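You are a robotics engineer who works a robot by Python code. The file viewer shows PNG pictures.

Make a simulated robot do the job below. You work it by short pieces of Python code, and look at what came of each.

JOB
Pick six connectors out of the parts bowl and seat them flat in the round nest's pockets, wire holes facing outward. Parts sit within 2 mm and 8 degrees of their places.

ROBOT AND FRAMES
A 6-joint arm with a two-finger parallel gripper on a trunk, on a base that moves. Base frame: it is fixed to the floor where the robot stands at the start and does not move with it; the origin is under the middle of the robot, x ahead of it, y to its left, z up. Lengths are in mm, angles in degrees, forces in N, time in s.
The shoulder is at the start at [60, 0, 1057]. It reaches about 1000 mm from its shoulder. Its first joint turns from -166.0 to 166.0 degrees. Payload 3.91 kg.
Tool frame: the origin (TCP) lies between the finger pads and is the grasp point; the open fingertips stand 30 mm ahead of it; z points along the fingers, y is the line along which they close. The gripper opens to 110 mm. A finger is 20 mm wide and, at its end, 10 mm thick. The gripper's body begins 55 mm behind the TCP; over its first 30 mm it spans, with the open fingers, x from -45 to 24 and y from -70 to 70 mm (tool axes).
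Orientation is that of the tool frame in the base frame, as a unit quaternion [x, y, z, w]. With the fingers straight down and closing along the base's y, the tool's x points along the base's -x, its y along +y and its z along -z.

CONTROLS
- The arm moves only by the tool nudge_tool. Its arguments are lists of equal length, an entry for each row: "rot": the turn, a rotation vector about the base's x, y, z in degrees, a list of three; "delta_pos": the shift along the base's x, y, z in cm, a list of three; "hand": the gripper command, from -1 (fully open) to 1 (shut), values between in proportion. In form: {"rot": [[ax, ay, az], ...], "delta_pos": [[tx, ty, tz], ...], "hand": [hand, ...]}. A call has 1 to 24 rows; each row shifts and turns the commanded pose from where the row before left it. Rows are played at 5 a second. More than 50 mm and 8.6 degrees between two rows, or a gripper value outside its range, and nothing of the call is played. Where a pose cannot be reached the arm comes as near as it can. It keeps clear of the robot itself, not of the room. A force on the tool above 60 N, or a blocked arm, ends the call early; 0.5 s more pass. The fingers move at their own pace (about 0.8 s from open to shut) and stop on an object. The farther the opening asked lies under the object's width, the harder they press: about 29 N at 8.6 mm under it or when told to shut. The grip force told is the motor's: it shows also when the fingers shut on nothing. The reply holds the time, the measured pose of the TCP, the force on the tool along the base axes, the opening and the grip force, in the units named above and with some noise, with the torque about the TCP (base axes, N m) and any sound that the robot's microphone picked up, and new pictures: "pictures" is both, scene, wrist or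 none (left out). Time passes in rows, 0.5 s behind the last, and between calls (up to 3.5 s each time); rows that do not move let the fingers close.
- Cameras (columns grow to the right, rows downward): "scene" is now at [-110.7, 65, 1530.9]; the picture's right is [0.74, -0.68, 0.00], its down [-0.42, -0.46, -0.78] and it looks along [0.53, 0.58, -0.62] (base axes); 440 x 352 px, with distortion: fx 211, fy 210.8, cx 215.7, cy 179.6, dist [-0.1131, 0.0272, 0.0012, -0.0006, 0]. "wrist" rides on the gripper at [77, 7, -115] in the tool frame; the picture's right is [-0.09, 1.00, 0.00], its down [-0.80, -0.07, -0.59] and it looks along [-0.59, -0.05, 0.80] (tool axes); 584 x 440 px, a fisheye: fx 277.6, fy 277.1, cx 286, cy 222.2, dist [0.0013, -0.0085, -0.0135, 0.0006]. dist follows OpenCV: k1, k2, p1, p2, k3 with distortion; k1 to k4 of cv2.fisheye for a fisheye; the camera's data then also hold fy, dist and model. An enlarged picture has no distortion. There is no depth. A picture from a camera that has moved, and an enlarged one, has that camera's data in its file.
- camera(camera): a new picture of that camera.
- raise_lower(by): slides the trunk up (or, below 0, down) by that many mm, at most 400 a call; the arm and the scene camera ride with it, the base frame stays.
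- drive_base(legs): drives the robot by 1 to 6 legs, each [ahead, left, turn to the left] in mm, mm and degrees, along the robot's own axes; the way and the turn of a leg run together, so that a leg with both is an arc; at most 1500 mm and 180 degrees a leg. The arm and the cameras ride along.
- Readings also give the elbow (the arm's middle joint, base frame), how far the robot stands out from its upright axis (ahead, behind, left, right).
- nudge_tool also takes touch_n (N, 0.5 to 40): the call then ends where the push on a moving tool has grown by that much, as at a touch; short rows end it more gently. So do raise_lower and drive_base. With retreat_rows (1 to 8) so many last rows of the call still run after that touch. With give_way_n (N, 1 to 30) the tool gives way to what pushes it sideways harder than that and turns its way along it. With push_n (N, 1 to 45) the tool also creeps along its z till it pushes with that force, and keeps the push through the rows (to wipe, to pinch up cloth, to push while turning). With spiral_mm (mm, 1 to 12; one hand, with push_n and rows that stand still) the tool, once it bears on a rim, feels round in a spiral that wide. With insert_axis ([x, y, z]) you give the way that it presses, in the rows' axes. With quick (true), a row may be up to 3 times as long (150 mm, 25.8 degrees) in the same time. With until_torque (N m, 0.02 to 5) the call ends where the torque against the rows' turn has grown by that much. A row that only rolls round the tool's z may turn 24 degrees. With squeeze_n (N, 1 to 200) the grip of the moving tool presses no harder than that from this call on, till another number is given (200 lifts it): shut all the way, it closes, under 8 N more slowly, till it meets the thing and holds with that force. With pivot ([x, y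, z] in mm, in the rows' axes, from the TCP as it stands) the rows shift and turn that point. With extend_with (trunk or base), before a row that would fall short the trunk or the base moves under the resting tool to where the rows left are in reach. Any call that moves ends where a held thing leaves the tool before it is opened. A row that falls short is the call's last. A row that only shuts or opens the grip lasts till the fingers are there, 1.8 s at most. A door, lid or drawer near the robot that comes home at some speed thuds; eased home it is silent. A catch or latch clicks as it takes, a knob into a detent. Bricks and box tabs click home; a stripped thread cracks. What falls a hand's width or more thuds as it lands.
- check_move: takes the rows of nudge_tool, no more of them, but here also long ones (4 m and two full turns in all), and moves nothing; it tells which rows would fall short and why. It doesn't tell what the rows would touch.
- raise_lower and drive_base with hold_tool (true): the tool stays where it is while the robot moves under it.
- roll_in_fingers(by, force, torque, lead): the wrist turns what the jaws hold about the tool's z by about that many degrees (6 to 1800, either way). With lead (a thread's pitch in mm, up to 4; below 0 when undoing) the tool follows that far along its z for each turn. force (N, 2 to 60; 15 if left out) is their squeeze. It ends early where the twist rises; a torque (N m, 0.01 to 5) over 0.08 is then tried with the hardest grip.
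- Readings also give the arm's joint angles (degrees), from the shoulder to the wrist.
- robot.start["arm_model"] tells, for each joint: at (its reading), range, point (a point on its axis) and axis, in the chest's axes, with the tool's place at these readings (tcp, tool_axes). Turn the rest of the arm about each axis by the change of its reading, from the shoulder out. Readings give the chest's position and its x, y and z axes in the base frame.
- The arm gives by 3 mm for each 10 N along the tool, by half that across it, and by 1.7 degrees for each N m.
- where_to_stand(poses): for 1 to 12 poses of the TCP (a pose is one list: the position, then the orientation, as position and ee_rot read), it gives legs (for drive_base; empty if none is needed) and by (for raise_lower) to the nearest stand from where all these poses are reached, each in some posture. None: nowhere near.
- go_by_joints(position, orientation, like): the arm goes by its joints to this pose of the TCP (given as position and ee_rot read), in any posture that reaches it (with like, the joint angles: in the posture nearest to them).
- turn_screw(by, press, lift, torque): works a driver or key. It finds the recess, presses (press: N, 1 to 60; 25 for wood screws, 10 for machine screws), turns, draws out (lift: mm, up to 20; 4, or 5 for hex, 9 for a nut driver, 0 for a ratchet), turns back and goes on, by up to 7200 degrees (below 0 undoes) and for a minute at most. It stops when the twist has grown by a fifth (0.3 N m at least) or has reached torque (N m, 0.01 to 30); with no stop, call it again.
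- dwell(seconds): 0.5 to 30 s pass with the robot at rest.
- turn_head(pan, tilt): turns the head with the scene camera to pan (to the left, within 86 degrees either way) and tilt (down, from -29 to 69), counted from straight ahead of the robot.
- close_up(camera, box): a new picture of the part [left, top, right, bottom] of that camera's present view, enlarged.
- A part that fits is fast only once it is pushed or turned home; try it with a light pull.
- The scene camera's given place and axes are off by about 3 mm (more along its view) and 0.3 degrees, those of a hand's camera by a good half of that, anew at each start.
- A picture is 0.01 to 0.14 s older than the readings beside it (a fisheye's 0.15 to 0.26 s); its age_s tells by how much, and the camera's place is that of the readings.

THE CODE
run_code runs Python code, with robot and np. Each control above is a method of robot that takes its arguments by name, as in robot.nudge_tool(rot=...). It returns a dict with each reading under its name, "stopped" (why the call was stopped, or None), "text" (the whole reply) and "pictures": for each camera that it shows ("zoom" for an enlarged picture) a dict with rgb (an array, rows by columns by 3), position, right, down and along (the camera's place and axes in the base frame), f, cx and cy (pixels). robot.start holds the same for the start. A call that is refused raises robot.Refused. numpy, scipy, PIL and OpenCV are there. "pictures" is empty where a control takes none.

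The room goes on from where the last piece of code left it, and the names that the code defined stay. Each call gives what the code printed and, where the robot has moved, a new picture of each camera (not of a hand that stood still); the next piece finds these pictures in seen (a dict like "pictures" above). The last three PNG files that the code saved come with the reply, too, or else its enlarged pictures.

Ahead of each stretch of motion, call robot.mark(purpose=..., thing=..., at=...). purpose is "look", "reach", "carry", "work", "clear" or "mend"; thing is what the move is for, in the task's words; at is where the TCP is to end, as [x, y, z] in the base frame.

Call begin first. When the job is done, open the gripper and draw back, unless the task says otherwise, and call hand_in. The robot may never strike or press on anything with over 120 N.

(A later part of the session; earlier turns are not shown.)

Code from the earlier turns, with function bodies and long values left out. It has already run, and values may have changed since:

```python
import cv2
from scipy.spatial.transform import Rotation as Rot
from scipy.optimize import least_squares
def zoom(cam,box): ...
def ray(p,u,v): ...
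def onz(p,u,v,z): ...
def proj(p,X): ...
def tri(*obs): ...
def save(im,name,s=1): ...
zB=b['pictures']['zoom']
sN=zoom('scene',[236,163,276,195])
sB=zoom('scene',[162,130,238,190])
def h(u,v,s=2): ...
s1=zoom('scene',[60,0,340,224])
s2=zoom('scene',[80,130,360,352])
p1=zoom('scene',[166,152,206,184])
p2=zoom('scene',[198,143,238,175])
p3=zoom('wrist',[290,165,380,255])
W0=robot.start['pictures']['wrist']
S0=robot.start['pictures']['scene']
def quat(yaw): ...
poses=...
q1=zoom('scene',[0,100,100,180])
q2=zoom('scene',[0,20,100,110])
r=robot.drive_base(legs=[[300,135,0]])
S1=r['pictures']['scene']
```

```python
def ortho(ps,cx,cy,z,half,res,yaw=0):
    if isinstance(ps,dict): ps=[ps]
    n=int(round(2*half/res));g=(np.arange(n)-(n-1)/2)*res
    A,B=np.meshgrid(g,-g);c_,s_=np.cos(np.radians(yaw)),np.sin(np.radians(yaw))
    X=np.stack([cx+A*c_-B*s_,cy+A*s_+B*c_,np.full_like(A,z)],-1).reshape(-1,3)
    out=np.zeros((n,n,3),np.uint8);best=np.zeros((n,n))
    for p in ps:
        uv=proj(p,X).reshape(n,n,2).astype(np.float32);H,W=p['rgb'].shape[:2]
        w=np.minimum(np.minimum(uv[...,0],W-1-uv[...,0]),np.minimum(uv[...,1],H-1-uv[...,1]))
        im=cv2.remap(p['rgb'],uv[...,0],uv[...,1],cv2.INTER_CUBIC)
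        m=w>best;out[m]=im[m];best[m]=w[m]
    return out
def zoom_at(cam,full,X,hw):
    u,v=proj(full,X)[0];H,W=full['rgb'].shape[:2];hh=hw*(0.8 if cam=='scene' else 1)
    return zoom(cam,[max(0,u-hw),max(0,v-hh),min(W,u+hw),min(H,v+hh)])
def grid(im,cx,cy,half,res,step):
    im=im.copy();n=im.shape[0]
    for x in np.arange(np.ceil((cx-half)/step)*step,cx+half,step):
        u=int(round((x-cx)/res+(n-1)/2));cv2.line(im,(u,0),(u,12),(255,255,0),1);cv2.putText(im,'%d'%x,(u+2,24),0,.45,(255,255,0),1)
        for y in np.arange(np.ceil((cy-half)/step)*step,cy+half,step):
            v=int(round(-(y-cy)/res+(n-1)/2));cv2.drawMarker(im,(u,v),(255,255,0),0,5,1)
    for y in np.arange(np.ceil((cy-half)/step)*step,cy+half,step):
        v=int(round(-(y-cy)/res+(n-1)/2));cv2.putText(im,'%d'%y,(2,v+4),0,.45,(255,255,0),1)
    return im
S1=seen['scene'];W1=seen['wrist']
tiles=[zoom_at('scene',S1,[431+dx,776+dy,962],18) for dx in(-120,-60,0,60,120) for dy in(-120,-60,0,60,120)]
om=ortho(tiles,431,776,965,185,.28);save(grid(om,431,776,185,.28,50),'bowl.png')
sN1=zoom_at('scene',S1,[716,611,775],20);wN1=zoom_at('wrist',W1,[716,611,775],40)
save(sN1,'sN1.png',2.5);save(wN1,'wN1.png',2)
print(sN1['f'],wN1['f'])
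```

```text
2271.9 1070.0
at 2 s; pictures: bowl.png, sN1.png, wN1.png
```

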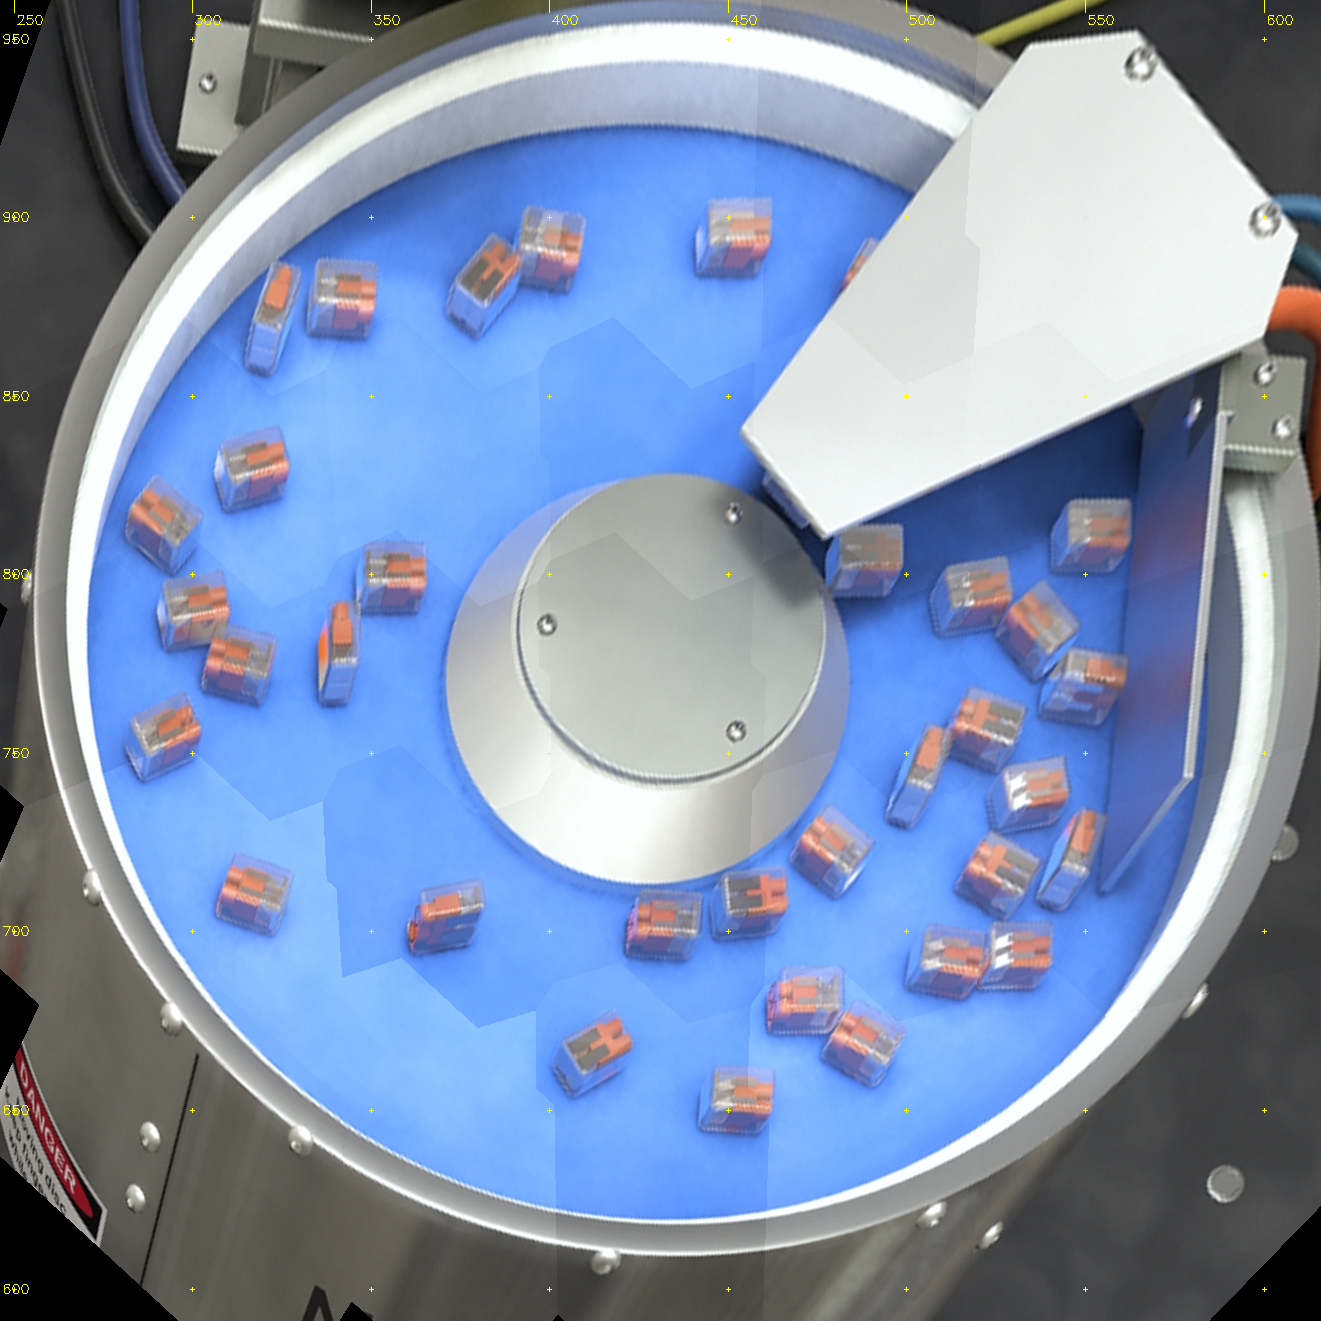

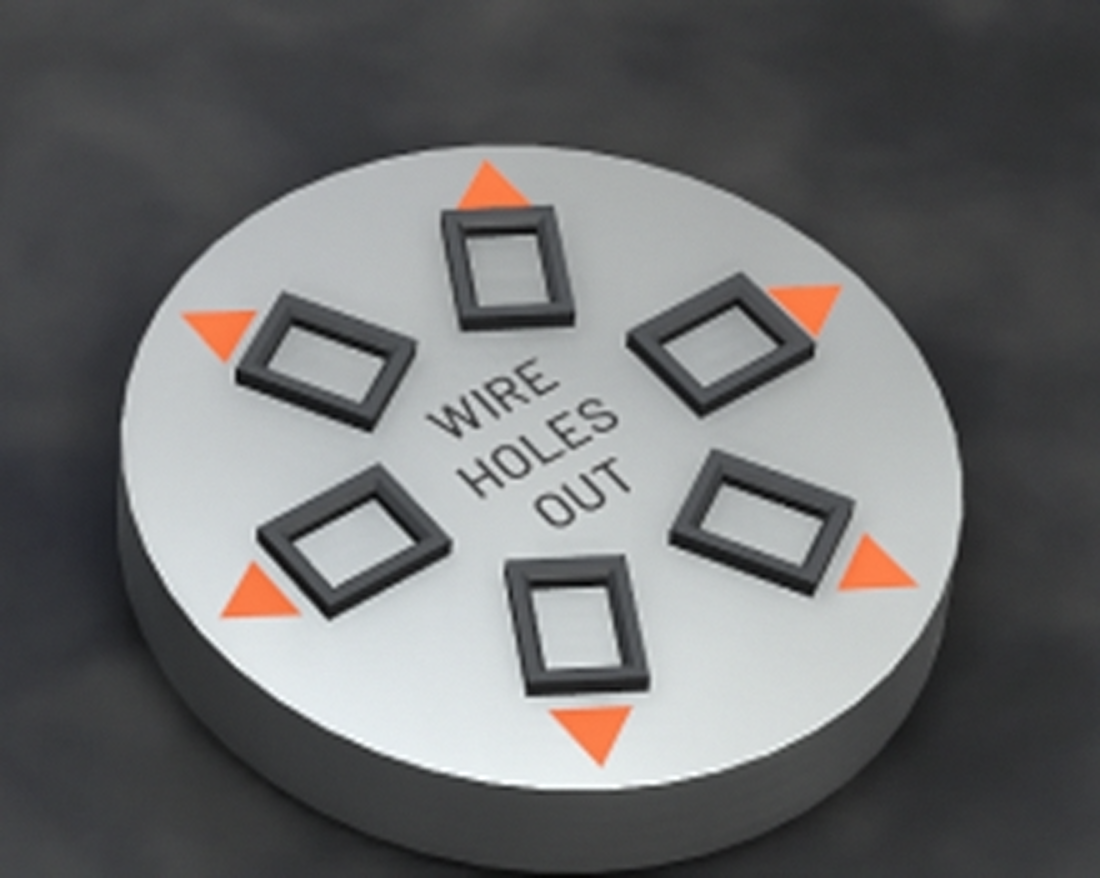

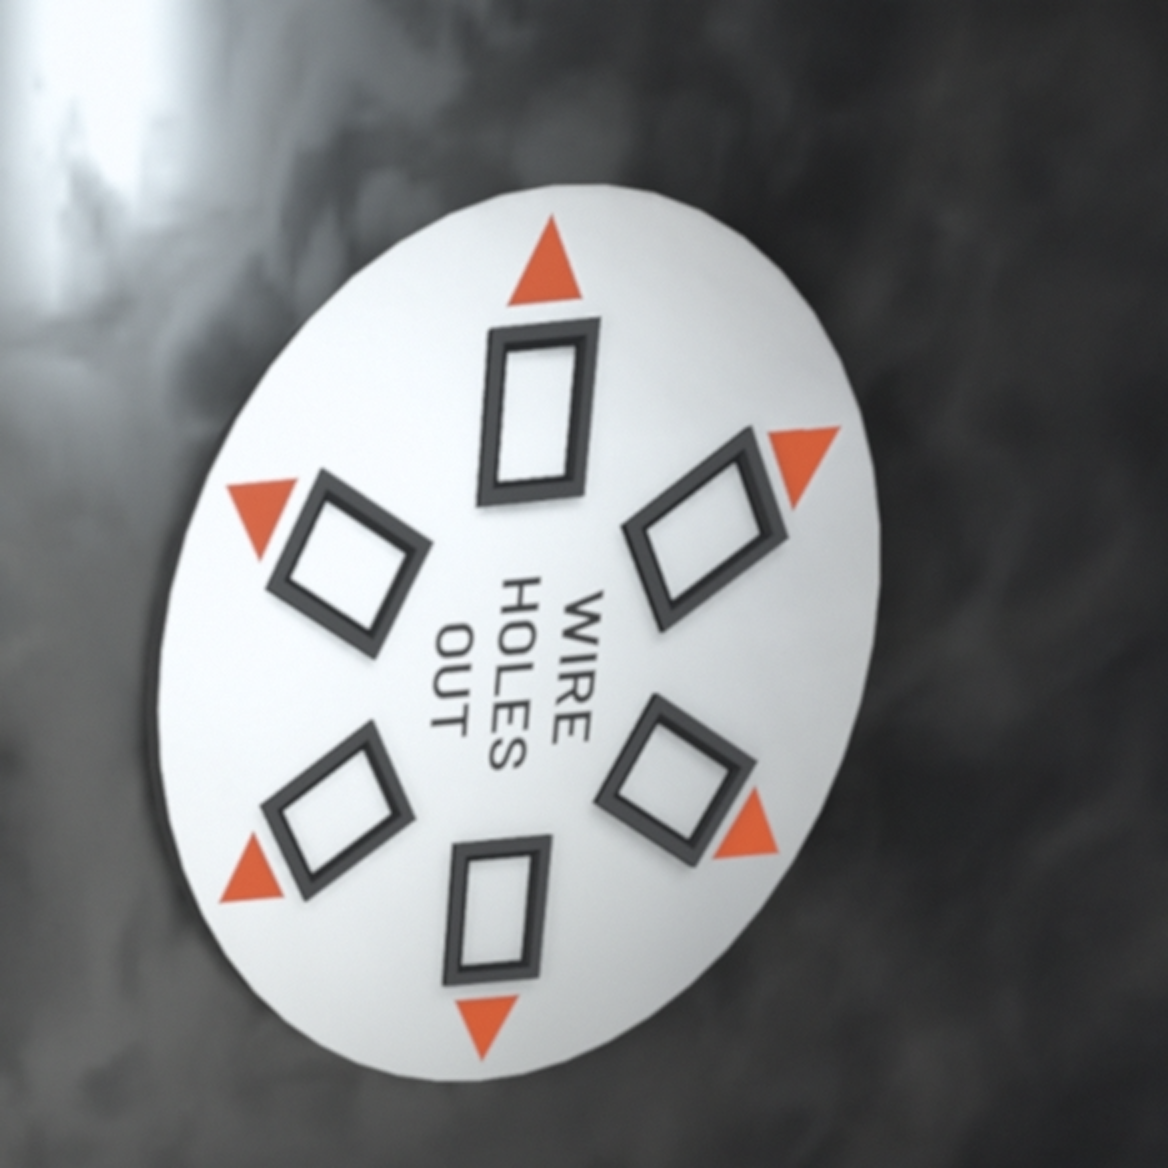

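```python
def arrows(p,N,Rr=63.):
    # centroid of each orange arrow, found in a top-down map, given back as picture coordinates
    out={}
    for k in range(6):
        a=np.radians(N[3]+60*k);c=np.array([N[0]+Rr*np.cos(a),N[1]+Rr*np.sin(a)])
        im=ortho(p,c[0],c[1],N[2],14,.1).astype(float)
        d=(im[...,0]-im[...,2])
        if d.max()<60: continue
        m=(d>np.percentile(d[d>0.6*d.max()],50)/2).astype(np.uint8)
        n,l,st,ce=cv2.connectedComponentsWithStats(m);i=1+np.argmax(st[1:,4])
        X=[c[0]+(ce[i,0]-139.5)*.1,c[1]-(ce[i,1]-139.5)*.1,N[2]]
        out[k]=(proj(p,X)[0],st[i,4]*.01,np.array(X))
    return out
N=[715,611,775,-9.5]
AR={n:arrows(p,N) for n,p in dict(sN=sN,zB=zB,sN1=sN1,wN1=wN1).items()}
for n,v in AR.items():
    print(n)
    for k,(uv,ar,X) in v.items(): print('  ',k,round(ar,1),X)
for k in (2,3,4): print(tri((zB,*AR['zB'][k][0]),(wN1,*AR['wN1'][k][0])), tri((sN1,*AR['sN1'][k][0]),(wN1,*AR['wN1'][k][0])))
P=np.array([v[2] for v in AR['wN1'].values()]);c0=P.mean(0);print(c0,np.linalg.norm(P-c0,axis=1),np.degrees(np.arctan2(P[:,1]-c0[1],P[:,0]-c0[0])))
wp=zoom_at('wrist',W1,[c0[0]-25,c0[1]-30,775],12)
o=ortho(wp,c0[0]+40*np.cos(np.radians(230.5)),c0[1]+40*np.sin(np.radians(230.5)),775,20,.04,230.5);save(grid(o,0,0,20,.04,5),'pk.png')
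sp=zoom_at('scene',S1,[c0[0]-25,c0[1]-30,775],10)
o=ortho(sp,c0[0]+40*np.cos(np.radians(230.5)),c0[1]+40*np.sin(np.radians(230.5)),775,20,.04,230.5);save(grid(o,0,0,20,.04,5),'pk2.png')
print(wp['f'],sp['f'],wp['position'],sp['position'])
```

```text
sN
   0 77.7 [775.6  602.29 775.  ]
   1 66.8 [754.55 660.04 775.  ]
   2 83.2 [694.28 669.04 775.  ]
   3 81.7 [656.24 622.33 775.  ]
   4 83.9 [677.56 565.4  775.  ]
   5 83.6 [737.23 555.65 775.  ]
zB
   1 88.8 [754.12 657.08 775.  ]
   2 84.7 [694.17 667.14 775.  ]
   3 80.3 [655.77 620.41 775.  ]
   4 79.8 [677.   563.35 775.  ]
sN1
   0 84.1 [773.07 600.4  775.  ]
   1 83.4 [751.78 657.28 775.  ]
   2 83.4 [691.98 666.96 775.  ]
   3 81.8 [653.82 620.09 775.  ]
   4 83.9 [675.13 563.27 775.  ]
   5 84.1 [734.92 553.56 775.  ]
wN1
   0 80.5 [773.09 601.14 775.  ]
   1 81.3 [751.87 658.22 775.  ]
   2 80.4 [691.68 668.23 775.  ]
   3 79.9 [653.16 621.39 775.  ]
   4 80.6 [674.33 564.3  775.  ]
   5 79.5 [734.58 554.27 775.  ]
(array([692.08, 666.22, 778.42]), [0.9466075881252345, 0.946607588125414]) (array([691.95, 667.68, 774.91]), [0.6437284961199877, 0.6437284961200319])
(array([653.82, 619.67, 778.52]), [0.9350415070084629, 0.9350415070085526]) (array([653.5 , 620.67, 775.27]), [0.7312197556249582, 0.7312197556249111])
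(array([674.86, 562.94, 778.54]), [0.9590208427293114, 0.9590208427291981]) (array([674.65, 563.69, 775.43]), [0.648203585849691, 0.6482035858497801])
[713.12 611.26 775.  ] [60.82 60.88 60.87 60.81 60.9  60.9 ] [  -9.58   50.48  110.62  170.41 -129.56  -69.36]
2178.6 2875.0 [ 691.5  483.1 1330.4] [ 188.1  200.5 1530.9]
at 2 s; pictures: pk.png, pk2.png
```

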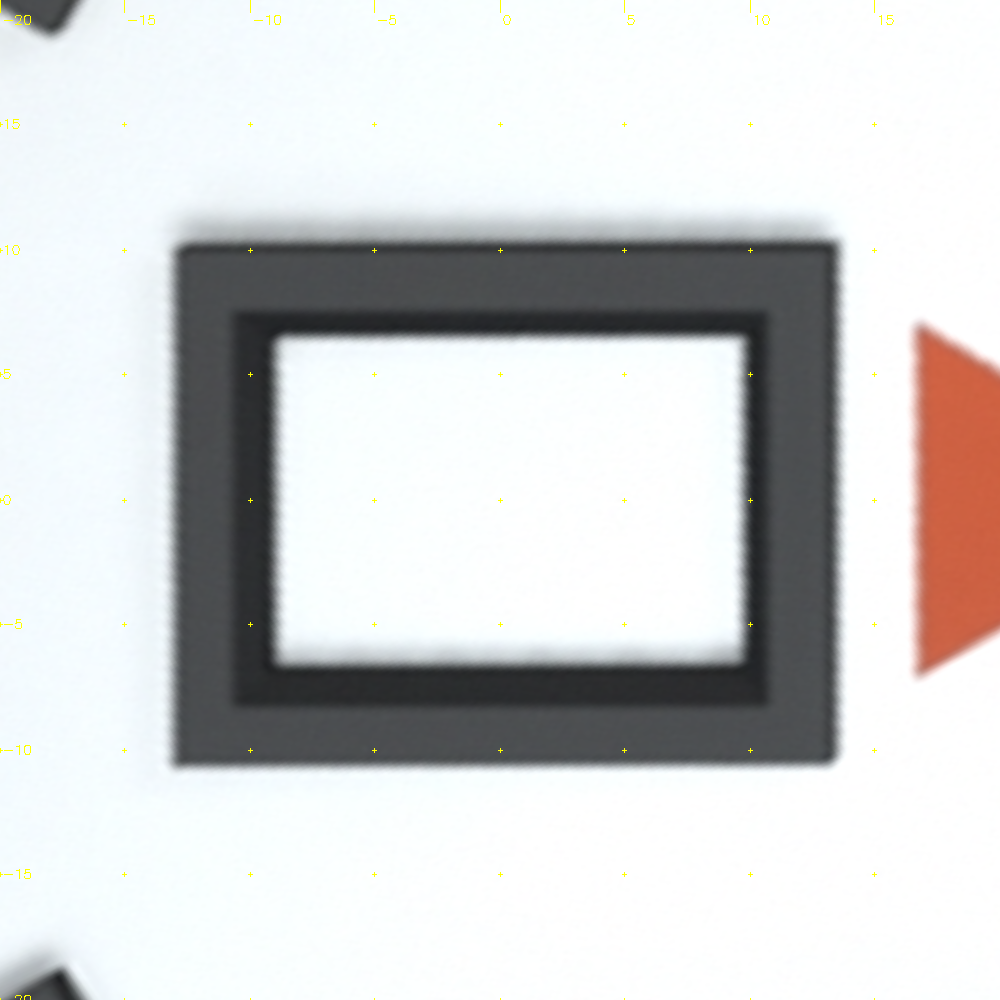

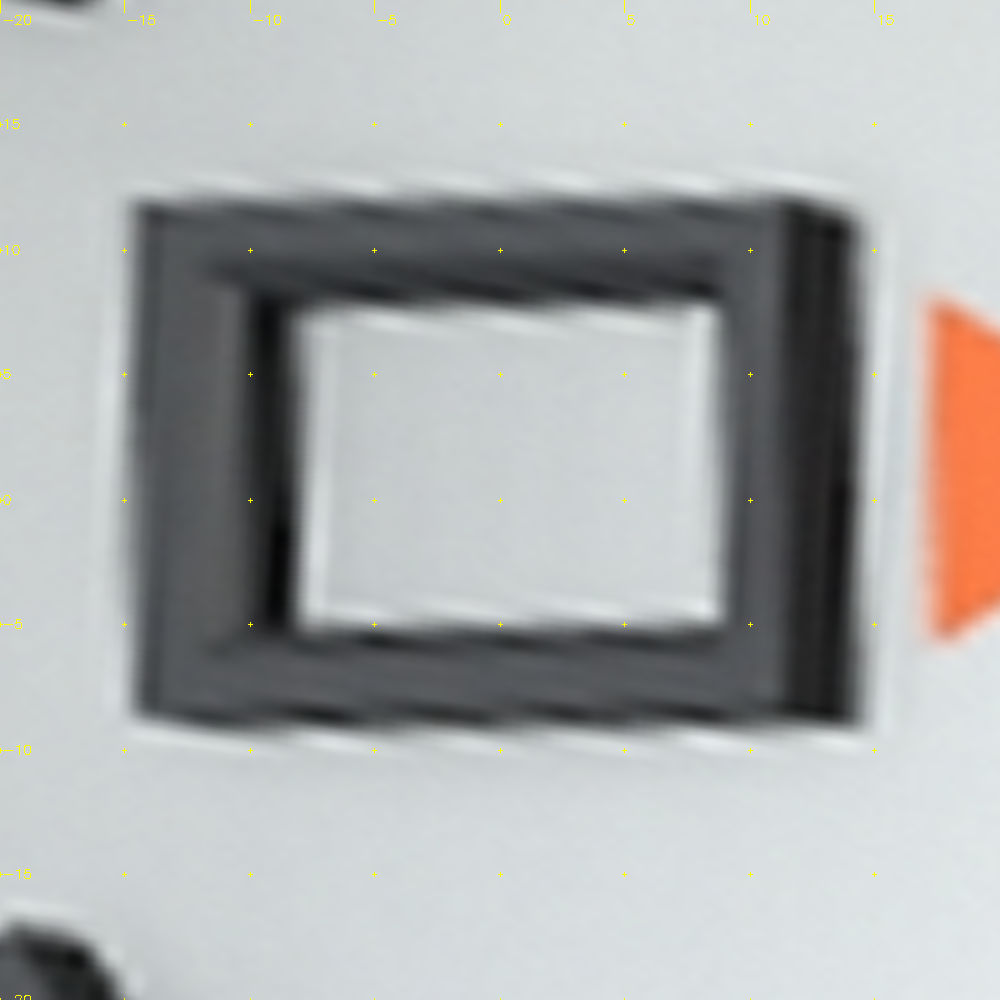

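```python
last=r
def pose(r): return np.array(r['position'],float),Rot.from_quat(r['ee_rot'])
p,R=pose(r)
hz=zoom_at('scene',S1,p+R.apply([20,0,-60]),42)
im=cv2.resize(hz['rgb'],None,fx=2.5,fy=2.5,interpolation=cv2.INTER_CUBIC)
def dot(im,pic,X,s,col=(255,0,0),t=None):
    u,v=(proj(pic,X)[0]+.5)*s-.5;cv2.drawMarker(im,(int(round(u)),int(round(v))),col,0,9,1)
    if t: cv2.putText(im,t,(int(u)+4,int(v)-4),0,.45,col,1)
for t in ([77,7,-115],[100,7,-115],[110,7,-135],[10,55,30],[-10,55,30],[10,-55,30],[-10,-55,30],[10,-65,30],[24,70,-55],[24,-70,-55]):
    dot(im,hz,p+R.apply(t),2.5,t=str(t))
save(im,'hand.png')
hp=zoom('scene',[75,100,175,200]);save(hp,'hp.png',2.5)
pa=zoom_at('scene',S1,[478,685,962],16);save(pa,'pa.png',2.5)
```

```text
at 2 s; pictures: hand.png, hp.png, pa.png
```

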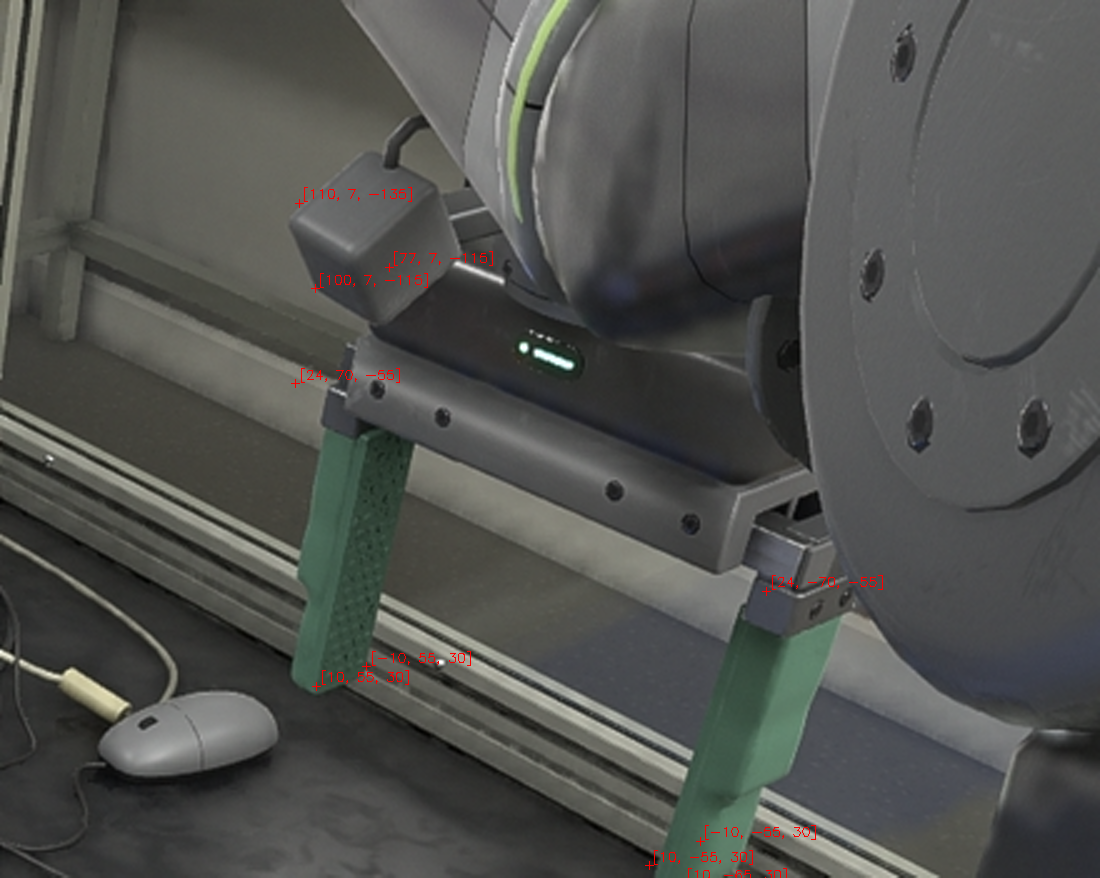

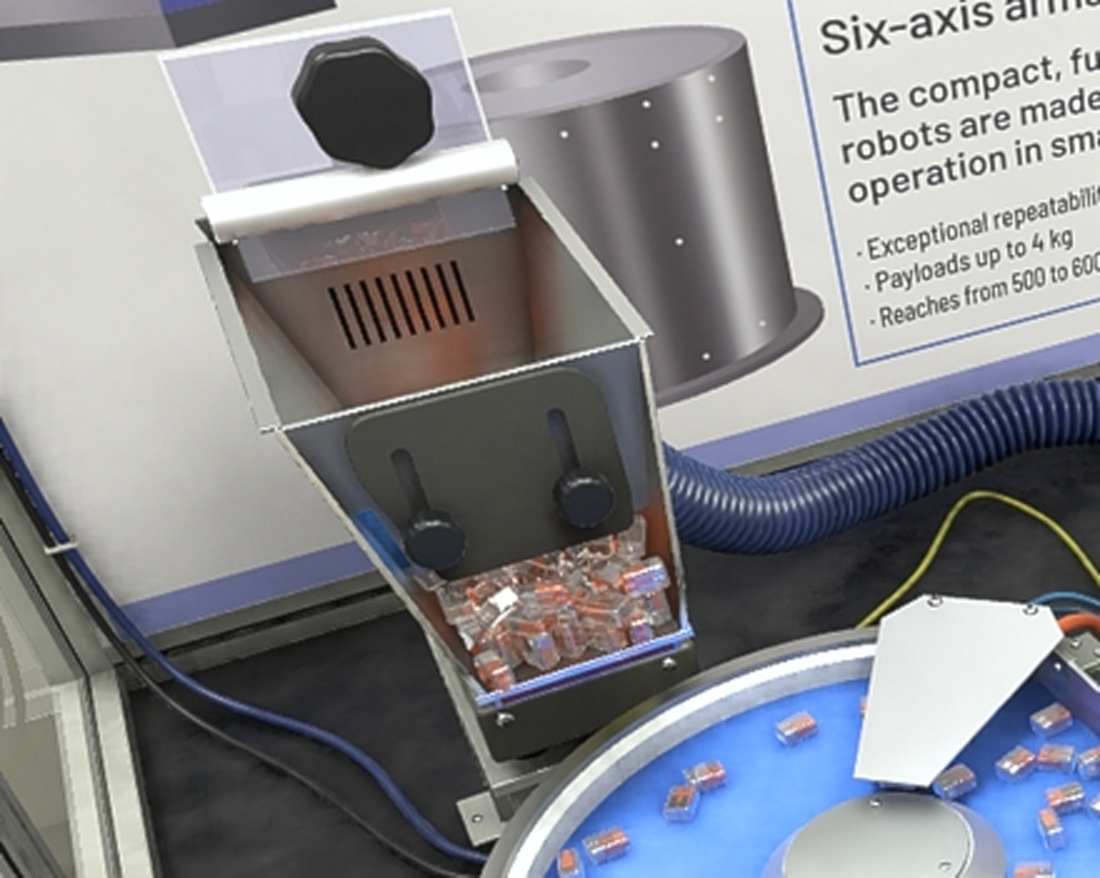

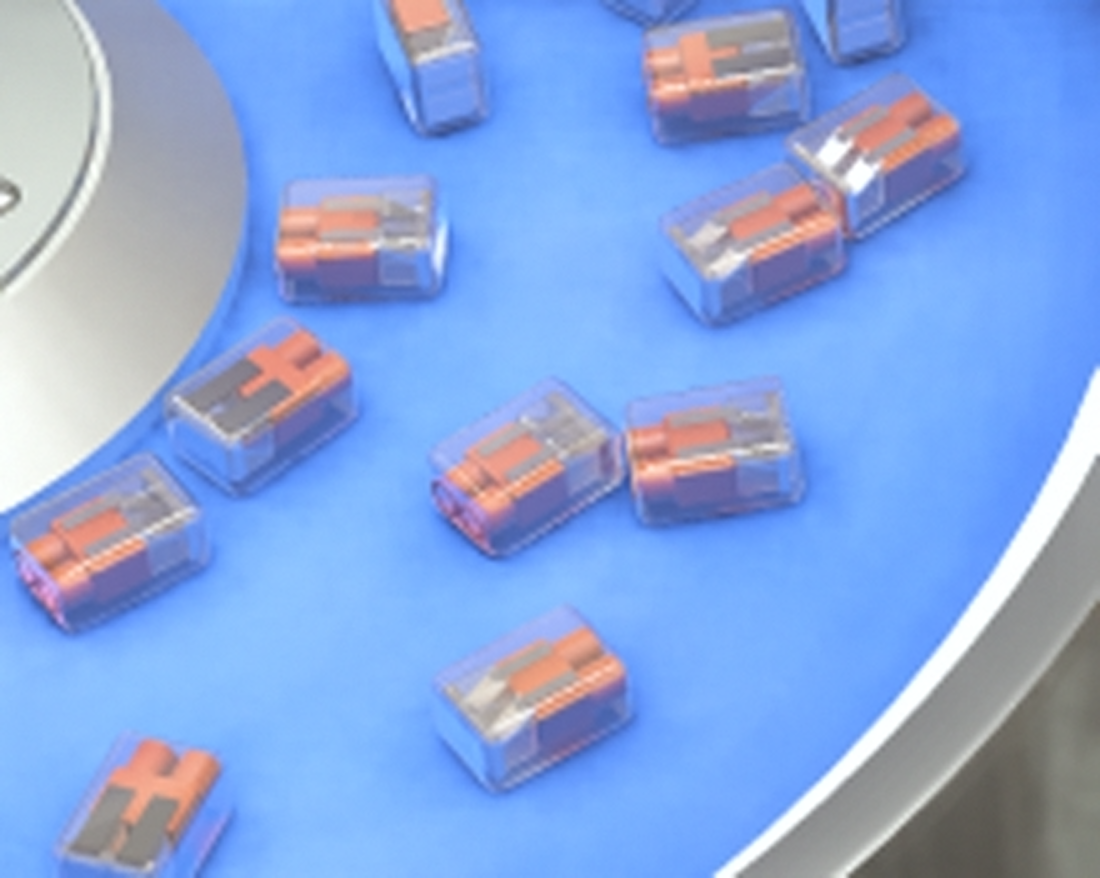

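```python
AM=robot.start['arm_model']
def fk(q,r):
    C=np.array(r['chest position']);CA=np.array(r['chest axes']).T
    T=np.eye(4);Ts=[]
    for i in range(7):
        ax=np.array(AM['axis'][i]);pt=np.array(AM['point'][i]);M=np.eye(4)
        if np.linalg.norm(ax)>0:
            Rm=Rot.from_rotvec(ax/np.linalg.norm(ax)*np.radians(q[i]-AM['at'][i])).as_matrix();M[:3,:3]=Rm;M[:3,3]=pt-Rm@pt
        T=T@M;Ts.append(T.copy())
    pts=[C+CA@(Ts[i][:3,:3]@AM['point'][i]+Ts[i][:3,3]) for i in range(7)]
    axs=[CA@Ts[i][:3,:3]@AM['axis'][i] for i in range(7)]
    return pts,axs,C+CA@(T[:3,:3]@AM['tcp']+T[:3,3]),CA@T[:3,:3]@np.array(AM['tool_axes']).T
def ik(P,yaw,r):
    Rt=quat(yaw);d=np.degrees(np.arctan2(P[1]-136,P[0]-360))+7
    def f(x):
        q=[x[0],x[1],0,*x[2:]];_,_,t,Rm=fk(q,r)
        return np.r_[t-P,300*(Rot.from_matrix(Rm)*Rt.inv()).as_rotvec()]
    s=least_squares(f,[-d,45,60,0,70,180+d-yaw]);x=s.x
    return np.array([x[0],x[1],0,*x[2:]]),np.linalg.norm(s.fun)
pts,axs,t,Rm=fk(r['joint angles'],r);print(t,r['position'])
fz=zoom('scene',[255,45,345,125]);im=cv2.resize(fz['rgb'],None,fx=2.5,fy=2.5,interpolation=cv2.INTER_CUBIC)
up=np.cross(axs[4],axs[5])
for l,col in ((65,(255,0,0)),(100,(0,255,0)),(115,(0,128,255))):
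    for a_ in range(0,360,20):
        dot(im,fz,pts[5]+axs[5]*l+40*(np.cos(np.radians(a_))*axs[4]+np.sin(np.radians(a_))*up),2.5,col)
save(im,'fa.png')
# bowl rim from two views
print(tri((sB,*h(681,492)),(S1,*proj(S1,[431+(606-660)*.28,776-(1261-660)*.28,965])[0])))
rim=[(37,640),(120,990),(300,1133),(660,1254),(1000,1160),(1250,915),(1318,660),(150,240),(400,50)]
for z in (985,990):
    Pp=np.array([onz(S1,*proj(S1,[431+(u-660)*.28,776-(v-660)*.28,965])[0],z) for u,v in rim])
    s=least_squares(lambda x:np.hypot(Pp[:,0]-x[0],Pp[:,1]-x[1])-x[2],[430,775,175],loss='soft_l1');print(z,s.x,s.fun)
for sv,uv in [((369,329),(547,625)),((506,312),(737,731)),((417,260),(733,514))]:
    print(tri((sB,*h(*sv)),(S1,*proj(S1,[431+(uv[0]-660)*.28,776-(uv[1]-660)*.28,965])[0])))
q,e=ik(np.array([673.7,617.9,809]),350.5,r);pts,axs,t,Rm=fk(q,r);print(q,e,pts[5],axs[5],axs[4])
print('hopper',tri((s1,*h(497,552,2.5)),(hp,*h(692,632,2.5))),tri((s1,*h(433,568,2.5)),(hp,*h(478,700,2.5))),tri((s1,*h(387,473,2.5)),(hp,*h(277,428,2.5))),tri((s1,*h(488,451,2.5)),(hp,*h(645,337,2.5))))
```

```text
[ 766.18  460.85 1215.33] [766.5, 463.3, 1214.9]
(array([409.07, 596.1 , 981.79]), [0.43311436128012504, 0.4331143612800571])
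985 [426.99 767.95 173.32] [-0.39  8.08 -0.18 -0.5  -2.04  1.49  0.27  1.19 -3.6 ]
990 [424.8  762.75 171.73] [-0.39  8.   -0.18 -0.5  -2.02  1.48  0.28  1.19 -3.56]
(array([393.74, 770.42, 980.1 ]), [0.2182320876966094, 0.21823208769693275])
(array([446.08, 742.86, 978.89]), [0.32805676372274095, 0.32805676372274417])
(array([445.03, 802.07, 978.84]), [0.24010897350145793, 0.24010897350116972])
[ -63.43   61.77    0.     73.48   -0.01   44.73 -107.11] 3.2514000118069043e-13 [ 673.75  617.85 1014.  ] [-0.89  0.45  0.  ] [ 0.32  0.63 -0.71]
hopper (array([ 402.03,  858.47, 1070.4 ]), [0.21187787800883026, 0.211877878008972]) (array([ 312.23,  876.81, 1069.9 ]), [1.0491150646686165, 1.0491150646687428]) (array([ 287.37,  907.48, 1197.21]), [0.6144228065170715, 0.6144228065175218]) (array([ 429.28,  895.94, 1192.66]), [0.6543472675784655, 0.6543472675785382])
at 2 s; pictures: fa.png
```

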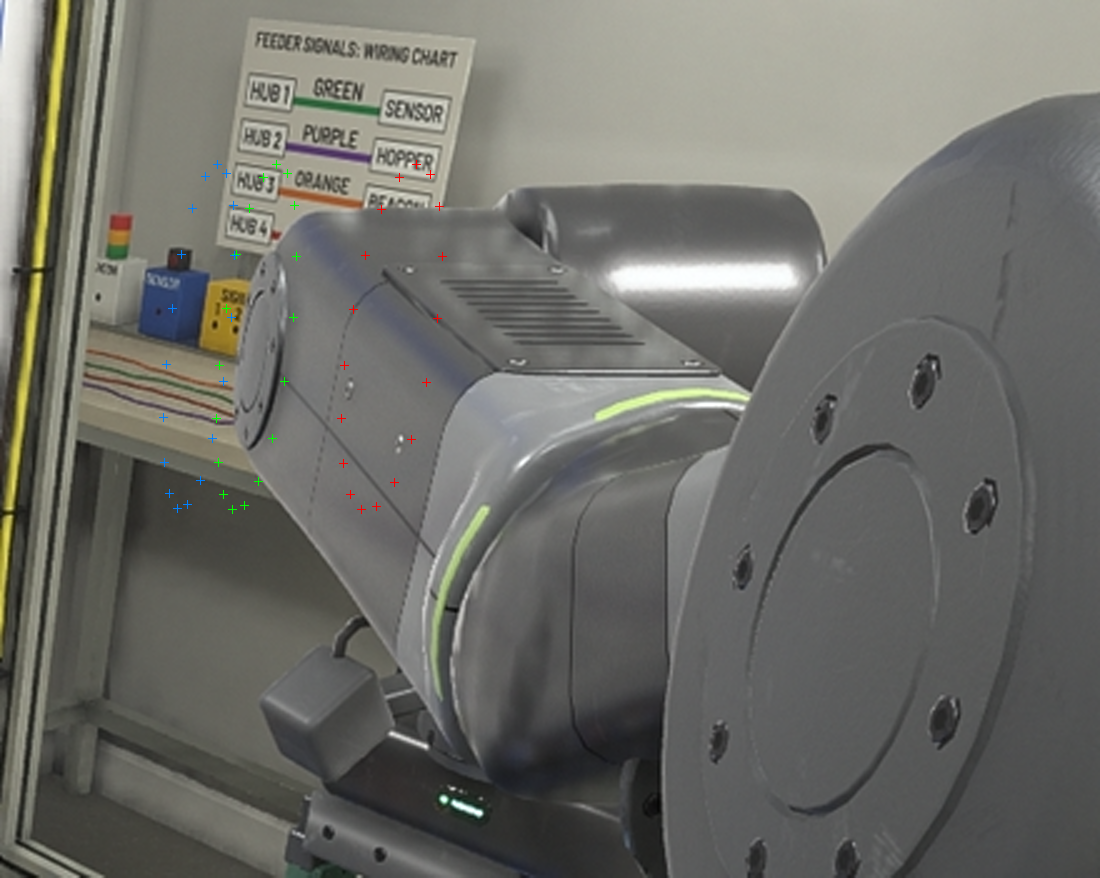

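```python
p,R=pose(last)
fL0=zoom_at('wrist',W1,p+R.apply([0,-58,25]),28);fR0=zoom_at('wrist',W1,p+R.apply([0,58,25]),28);r_open=last
from scipy.interpolate import BSpline
def hand_of(g): return float(np.clip(1-g/55,-1,1))
HAND=-1.0
def rows_to(P,Rt,via=(),gap=None,vmax=42,wmax=8.0,nmin=3,start=None,rot_end=1.0):
    p0,R0=start if start is not None else pose(last)
    C=np.array([p0,*via,P],float);k=min(3,len(C)-1)
    sp=BSpline(np.r_[[0]*k,np.linspace(0,1,len(C)-k+1),[1]*k],C,k)
    D=sp(np.linspace(0,1,800));L=np.r_[0,np.cumsum(np.linalg.norm(np.diff(D,axis=0),axis=1))]
    rv=np.degrees((Rt*R0.inv()).as_rotvec())
    def prof(t,a=0.3):
        t=np.clip(t,0,1);v=1/(1-a)
        return np.where(t<a,v*t*t/(2*a),np.where(t>1-a,1-v*(1-t)**2/(2*a),v*(t-a/2)))
    for n in range(nmin,25):
        t=np.linspace(0,1,n+1);s=prof(t);sr=prof(t/rot_end,.2)
        Q=np.stack([np.interp(s*L[-1],L,D[:,i]) for i in range(3)],1);dq=np.diff(Q,axis=0);dr=np.diff(sr)[:,None]*rv
        if np.linalg.norm(dq,axis=1).max()<=vmax and np.linalg.norm(dr,axis=1).max()<=wmax: break
    h1=HAND if gap is None else hand_of(gap)
    return dict(rot=dr.tolist(),delta_pos=(dq/10).tolist(),hand=[h1]*n),Q
LOG=[]
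def play(rows,**kw):
    global last,HAND
    last=robot.nudge_tool(**rows,**kw);HAND=rows['hand'][-1];LOG.append(last)
    p,R=pose(last);x=R.apply([1,0,0])
    print('t',last['t'],'pos',p,'yaw %.2f'%(np.degrees(np.arctan2(x[1],x[0]))%360),'z',R.apply([0,0,1000]),'F',last['wrist_force'],'gap',last['finger_gap'],'grip',last['grasp_force'],'stopped',last['stopped'],[l for l in last['text'].split('\n') if 'sound' in l or 'heard' in l])
    return last
rows,Q=rows_to([450,651,1035],quat(177),via=[[520,610,1150]],gap=24)
print(len(Q),robot.check_move(**rows)['text'])
robot.mark(purpose='reach',thing='first connector in the parts bowl',at=[450,651,1035])
r=play(rows);print(r['text'])
```

```text
16 every row is in reach
t 6.5 pos [ 449.   649.  1035.4] yaw 177.02 z [   4.     -0.1  -999.99] F [0.4, -0.2, 0.5] gap 23.8 grip 0.1 stopped None []
t: 6.5
position: [449.0, 649.0, 1035.4]
ee_rot: [0.026, 1.0, 0.0, 0.002]
wrist_force: [0.4, -0.2, 0.5]
moment: [0.0, 0.02, -0.02]
finger_gap: 23.8
grasp_force: 0.1
joint angles: [-87.2, 35.5, 0.0, 79.1, -0.2, 65.4, 90.2]
elbow: [370.6, 343.6, 1436.2]
joints allow a turn about the tool's z of: [80.0, -260.0]
trunk travel left (down, up): [-472.0, 68.0]
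robot x, y, heading: [297.2, 134.5, -0.1]
stands out: [280.0, 280.0, 571.0, 280.0]
chest position: [298.3, 137.2, 1057.1]
chest axes: [[1.0, -0.0009, 0.0003], [0.0009, 1.0, -0.0017], [-0.0003, 0.0017, 1.0]]
head pan, tilt: [47.4, 38.4]
at 7 s; pictures: scene, wrist, 053_zoom.png, 054_zoom.png
```

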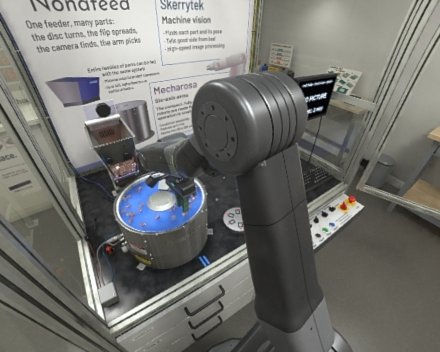

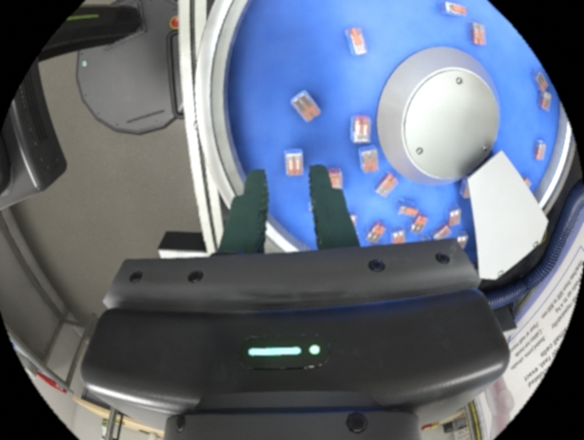

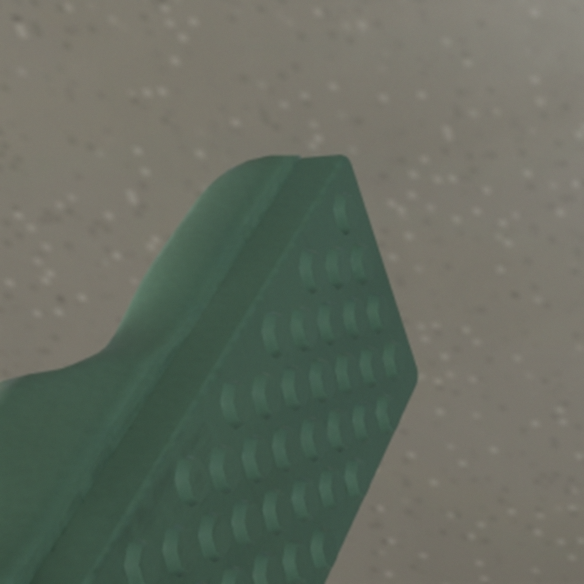

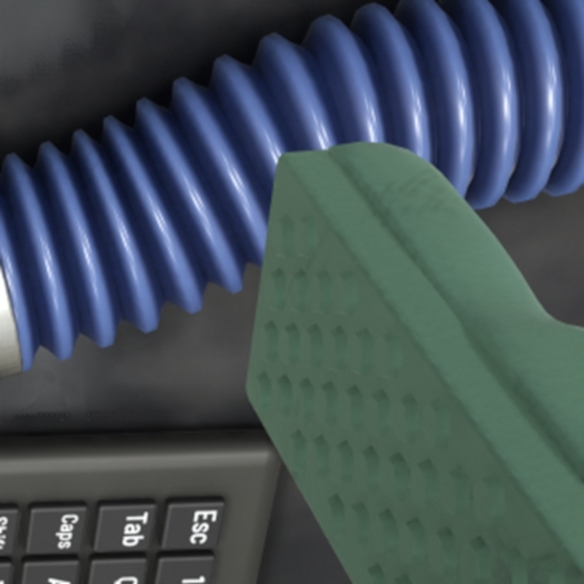

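```python
W2=seen['wrist'];S2=seen['scene'];r2=last
p,R=pose(last)
def camtool(pic,r):
    p,R=pose(r);return R.inv().apply(pic['position']-p),R.inv().apply(np.array([pic['right'],pic['down'],pic['along']]))
np.set_printoptions(precision=4)
for pic,rr in((W0,robot.start),(W1,r_open),(fL0,r_open),(W2,r2)): print(camtool(pic,rr))
zz=robot.close_up(camera='wrist',box=[240,130,340,230]);print(zz['text'],zz.keys());f2=zz['pictures']['zoom'];print(camtool(f2,r2))
np.set_printoptions(precision=2)
a2=zoom('wrist',[270,139,318,187]);print(a2['position'],f2['position'],W2['position'])
hub2=zoom('wrist',[400,65,505,170])
save(f2,'f2.png',2);save(a2,'a2.png',2);save(hub2,'hub2.png',2)
```

```text
(array([  77.9813,    6.7091, -114.8   ]), array([[-0.0884,  0.9961,  0.0017],
       [-0.8015, -0.0701, -0.5939],
       [-0.5914, -0.0538,  0.8045]]))
(array([  77.3473,    7.9552, -115.375 ]), array([[-0.0875,  0.9962,  0.0006],
       [-0.8004, -0.07  , -0.5953],
       [-0.593 , -0.0525,  0.8034]]))
(array([  77.3473,    7.9552, -115.375 ]), array([[-0.0875,  0.9962,  0.0006],
       [-0.8004, -0.07  , -0.5953],
       [-0.593 , -0.0525,  0.8034]]))
(array([  76.5467,    7.7208, -114.7061]), array([[-0.0898,  0.996 ,  0.001 ],
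       [-0.8018, -0.0717, -0.5933],
       [-0.5908, -0.0541,  0.805 ]]))
5.56 times; it has an f, cx and cy of its own dict_keys(['stopped', 'text', '5.56 times; it has an f, cx and cy of its own', 'pictures'])
(array([  76.5467,    7.7208, -114.7061]), array([[-0.0898,  0.996 ,  0.001 ],
       [-0.8018, -0.0717, -0.5933],
       [-0.5908, -0.0541,  0.805 ]]))
[ 372.5  660.7 1149.8] [ 372.5  660.7 1149.8] [ 372.5  660.7 1149.8]
at 7 s; pictures: f2.png, a2.png, hub2.png
```

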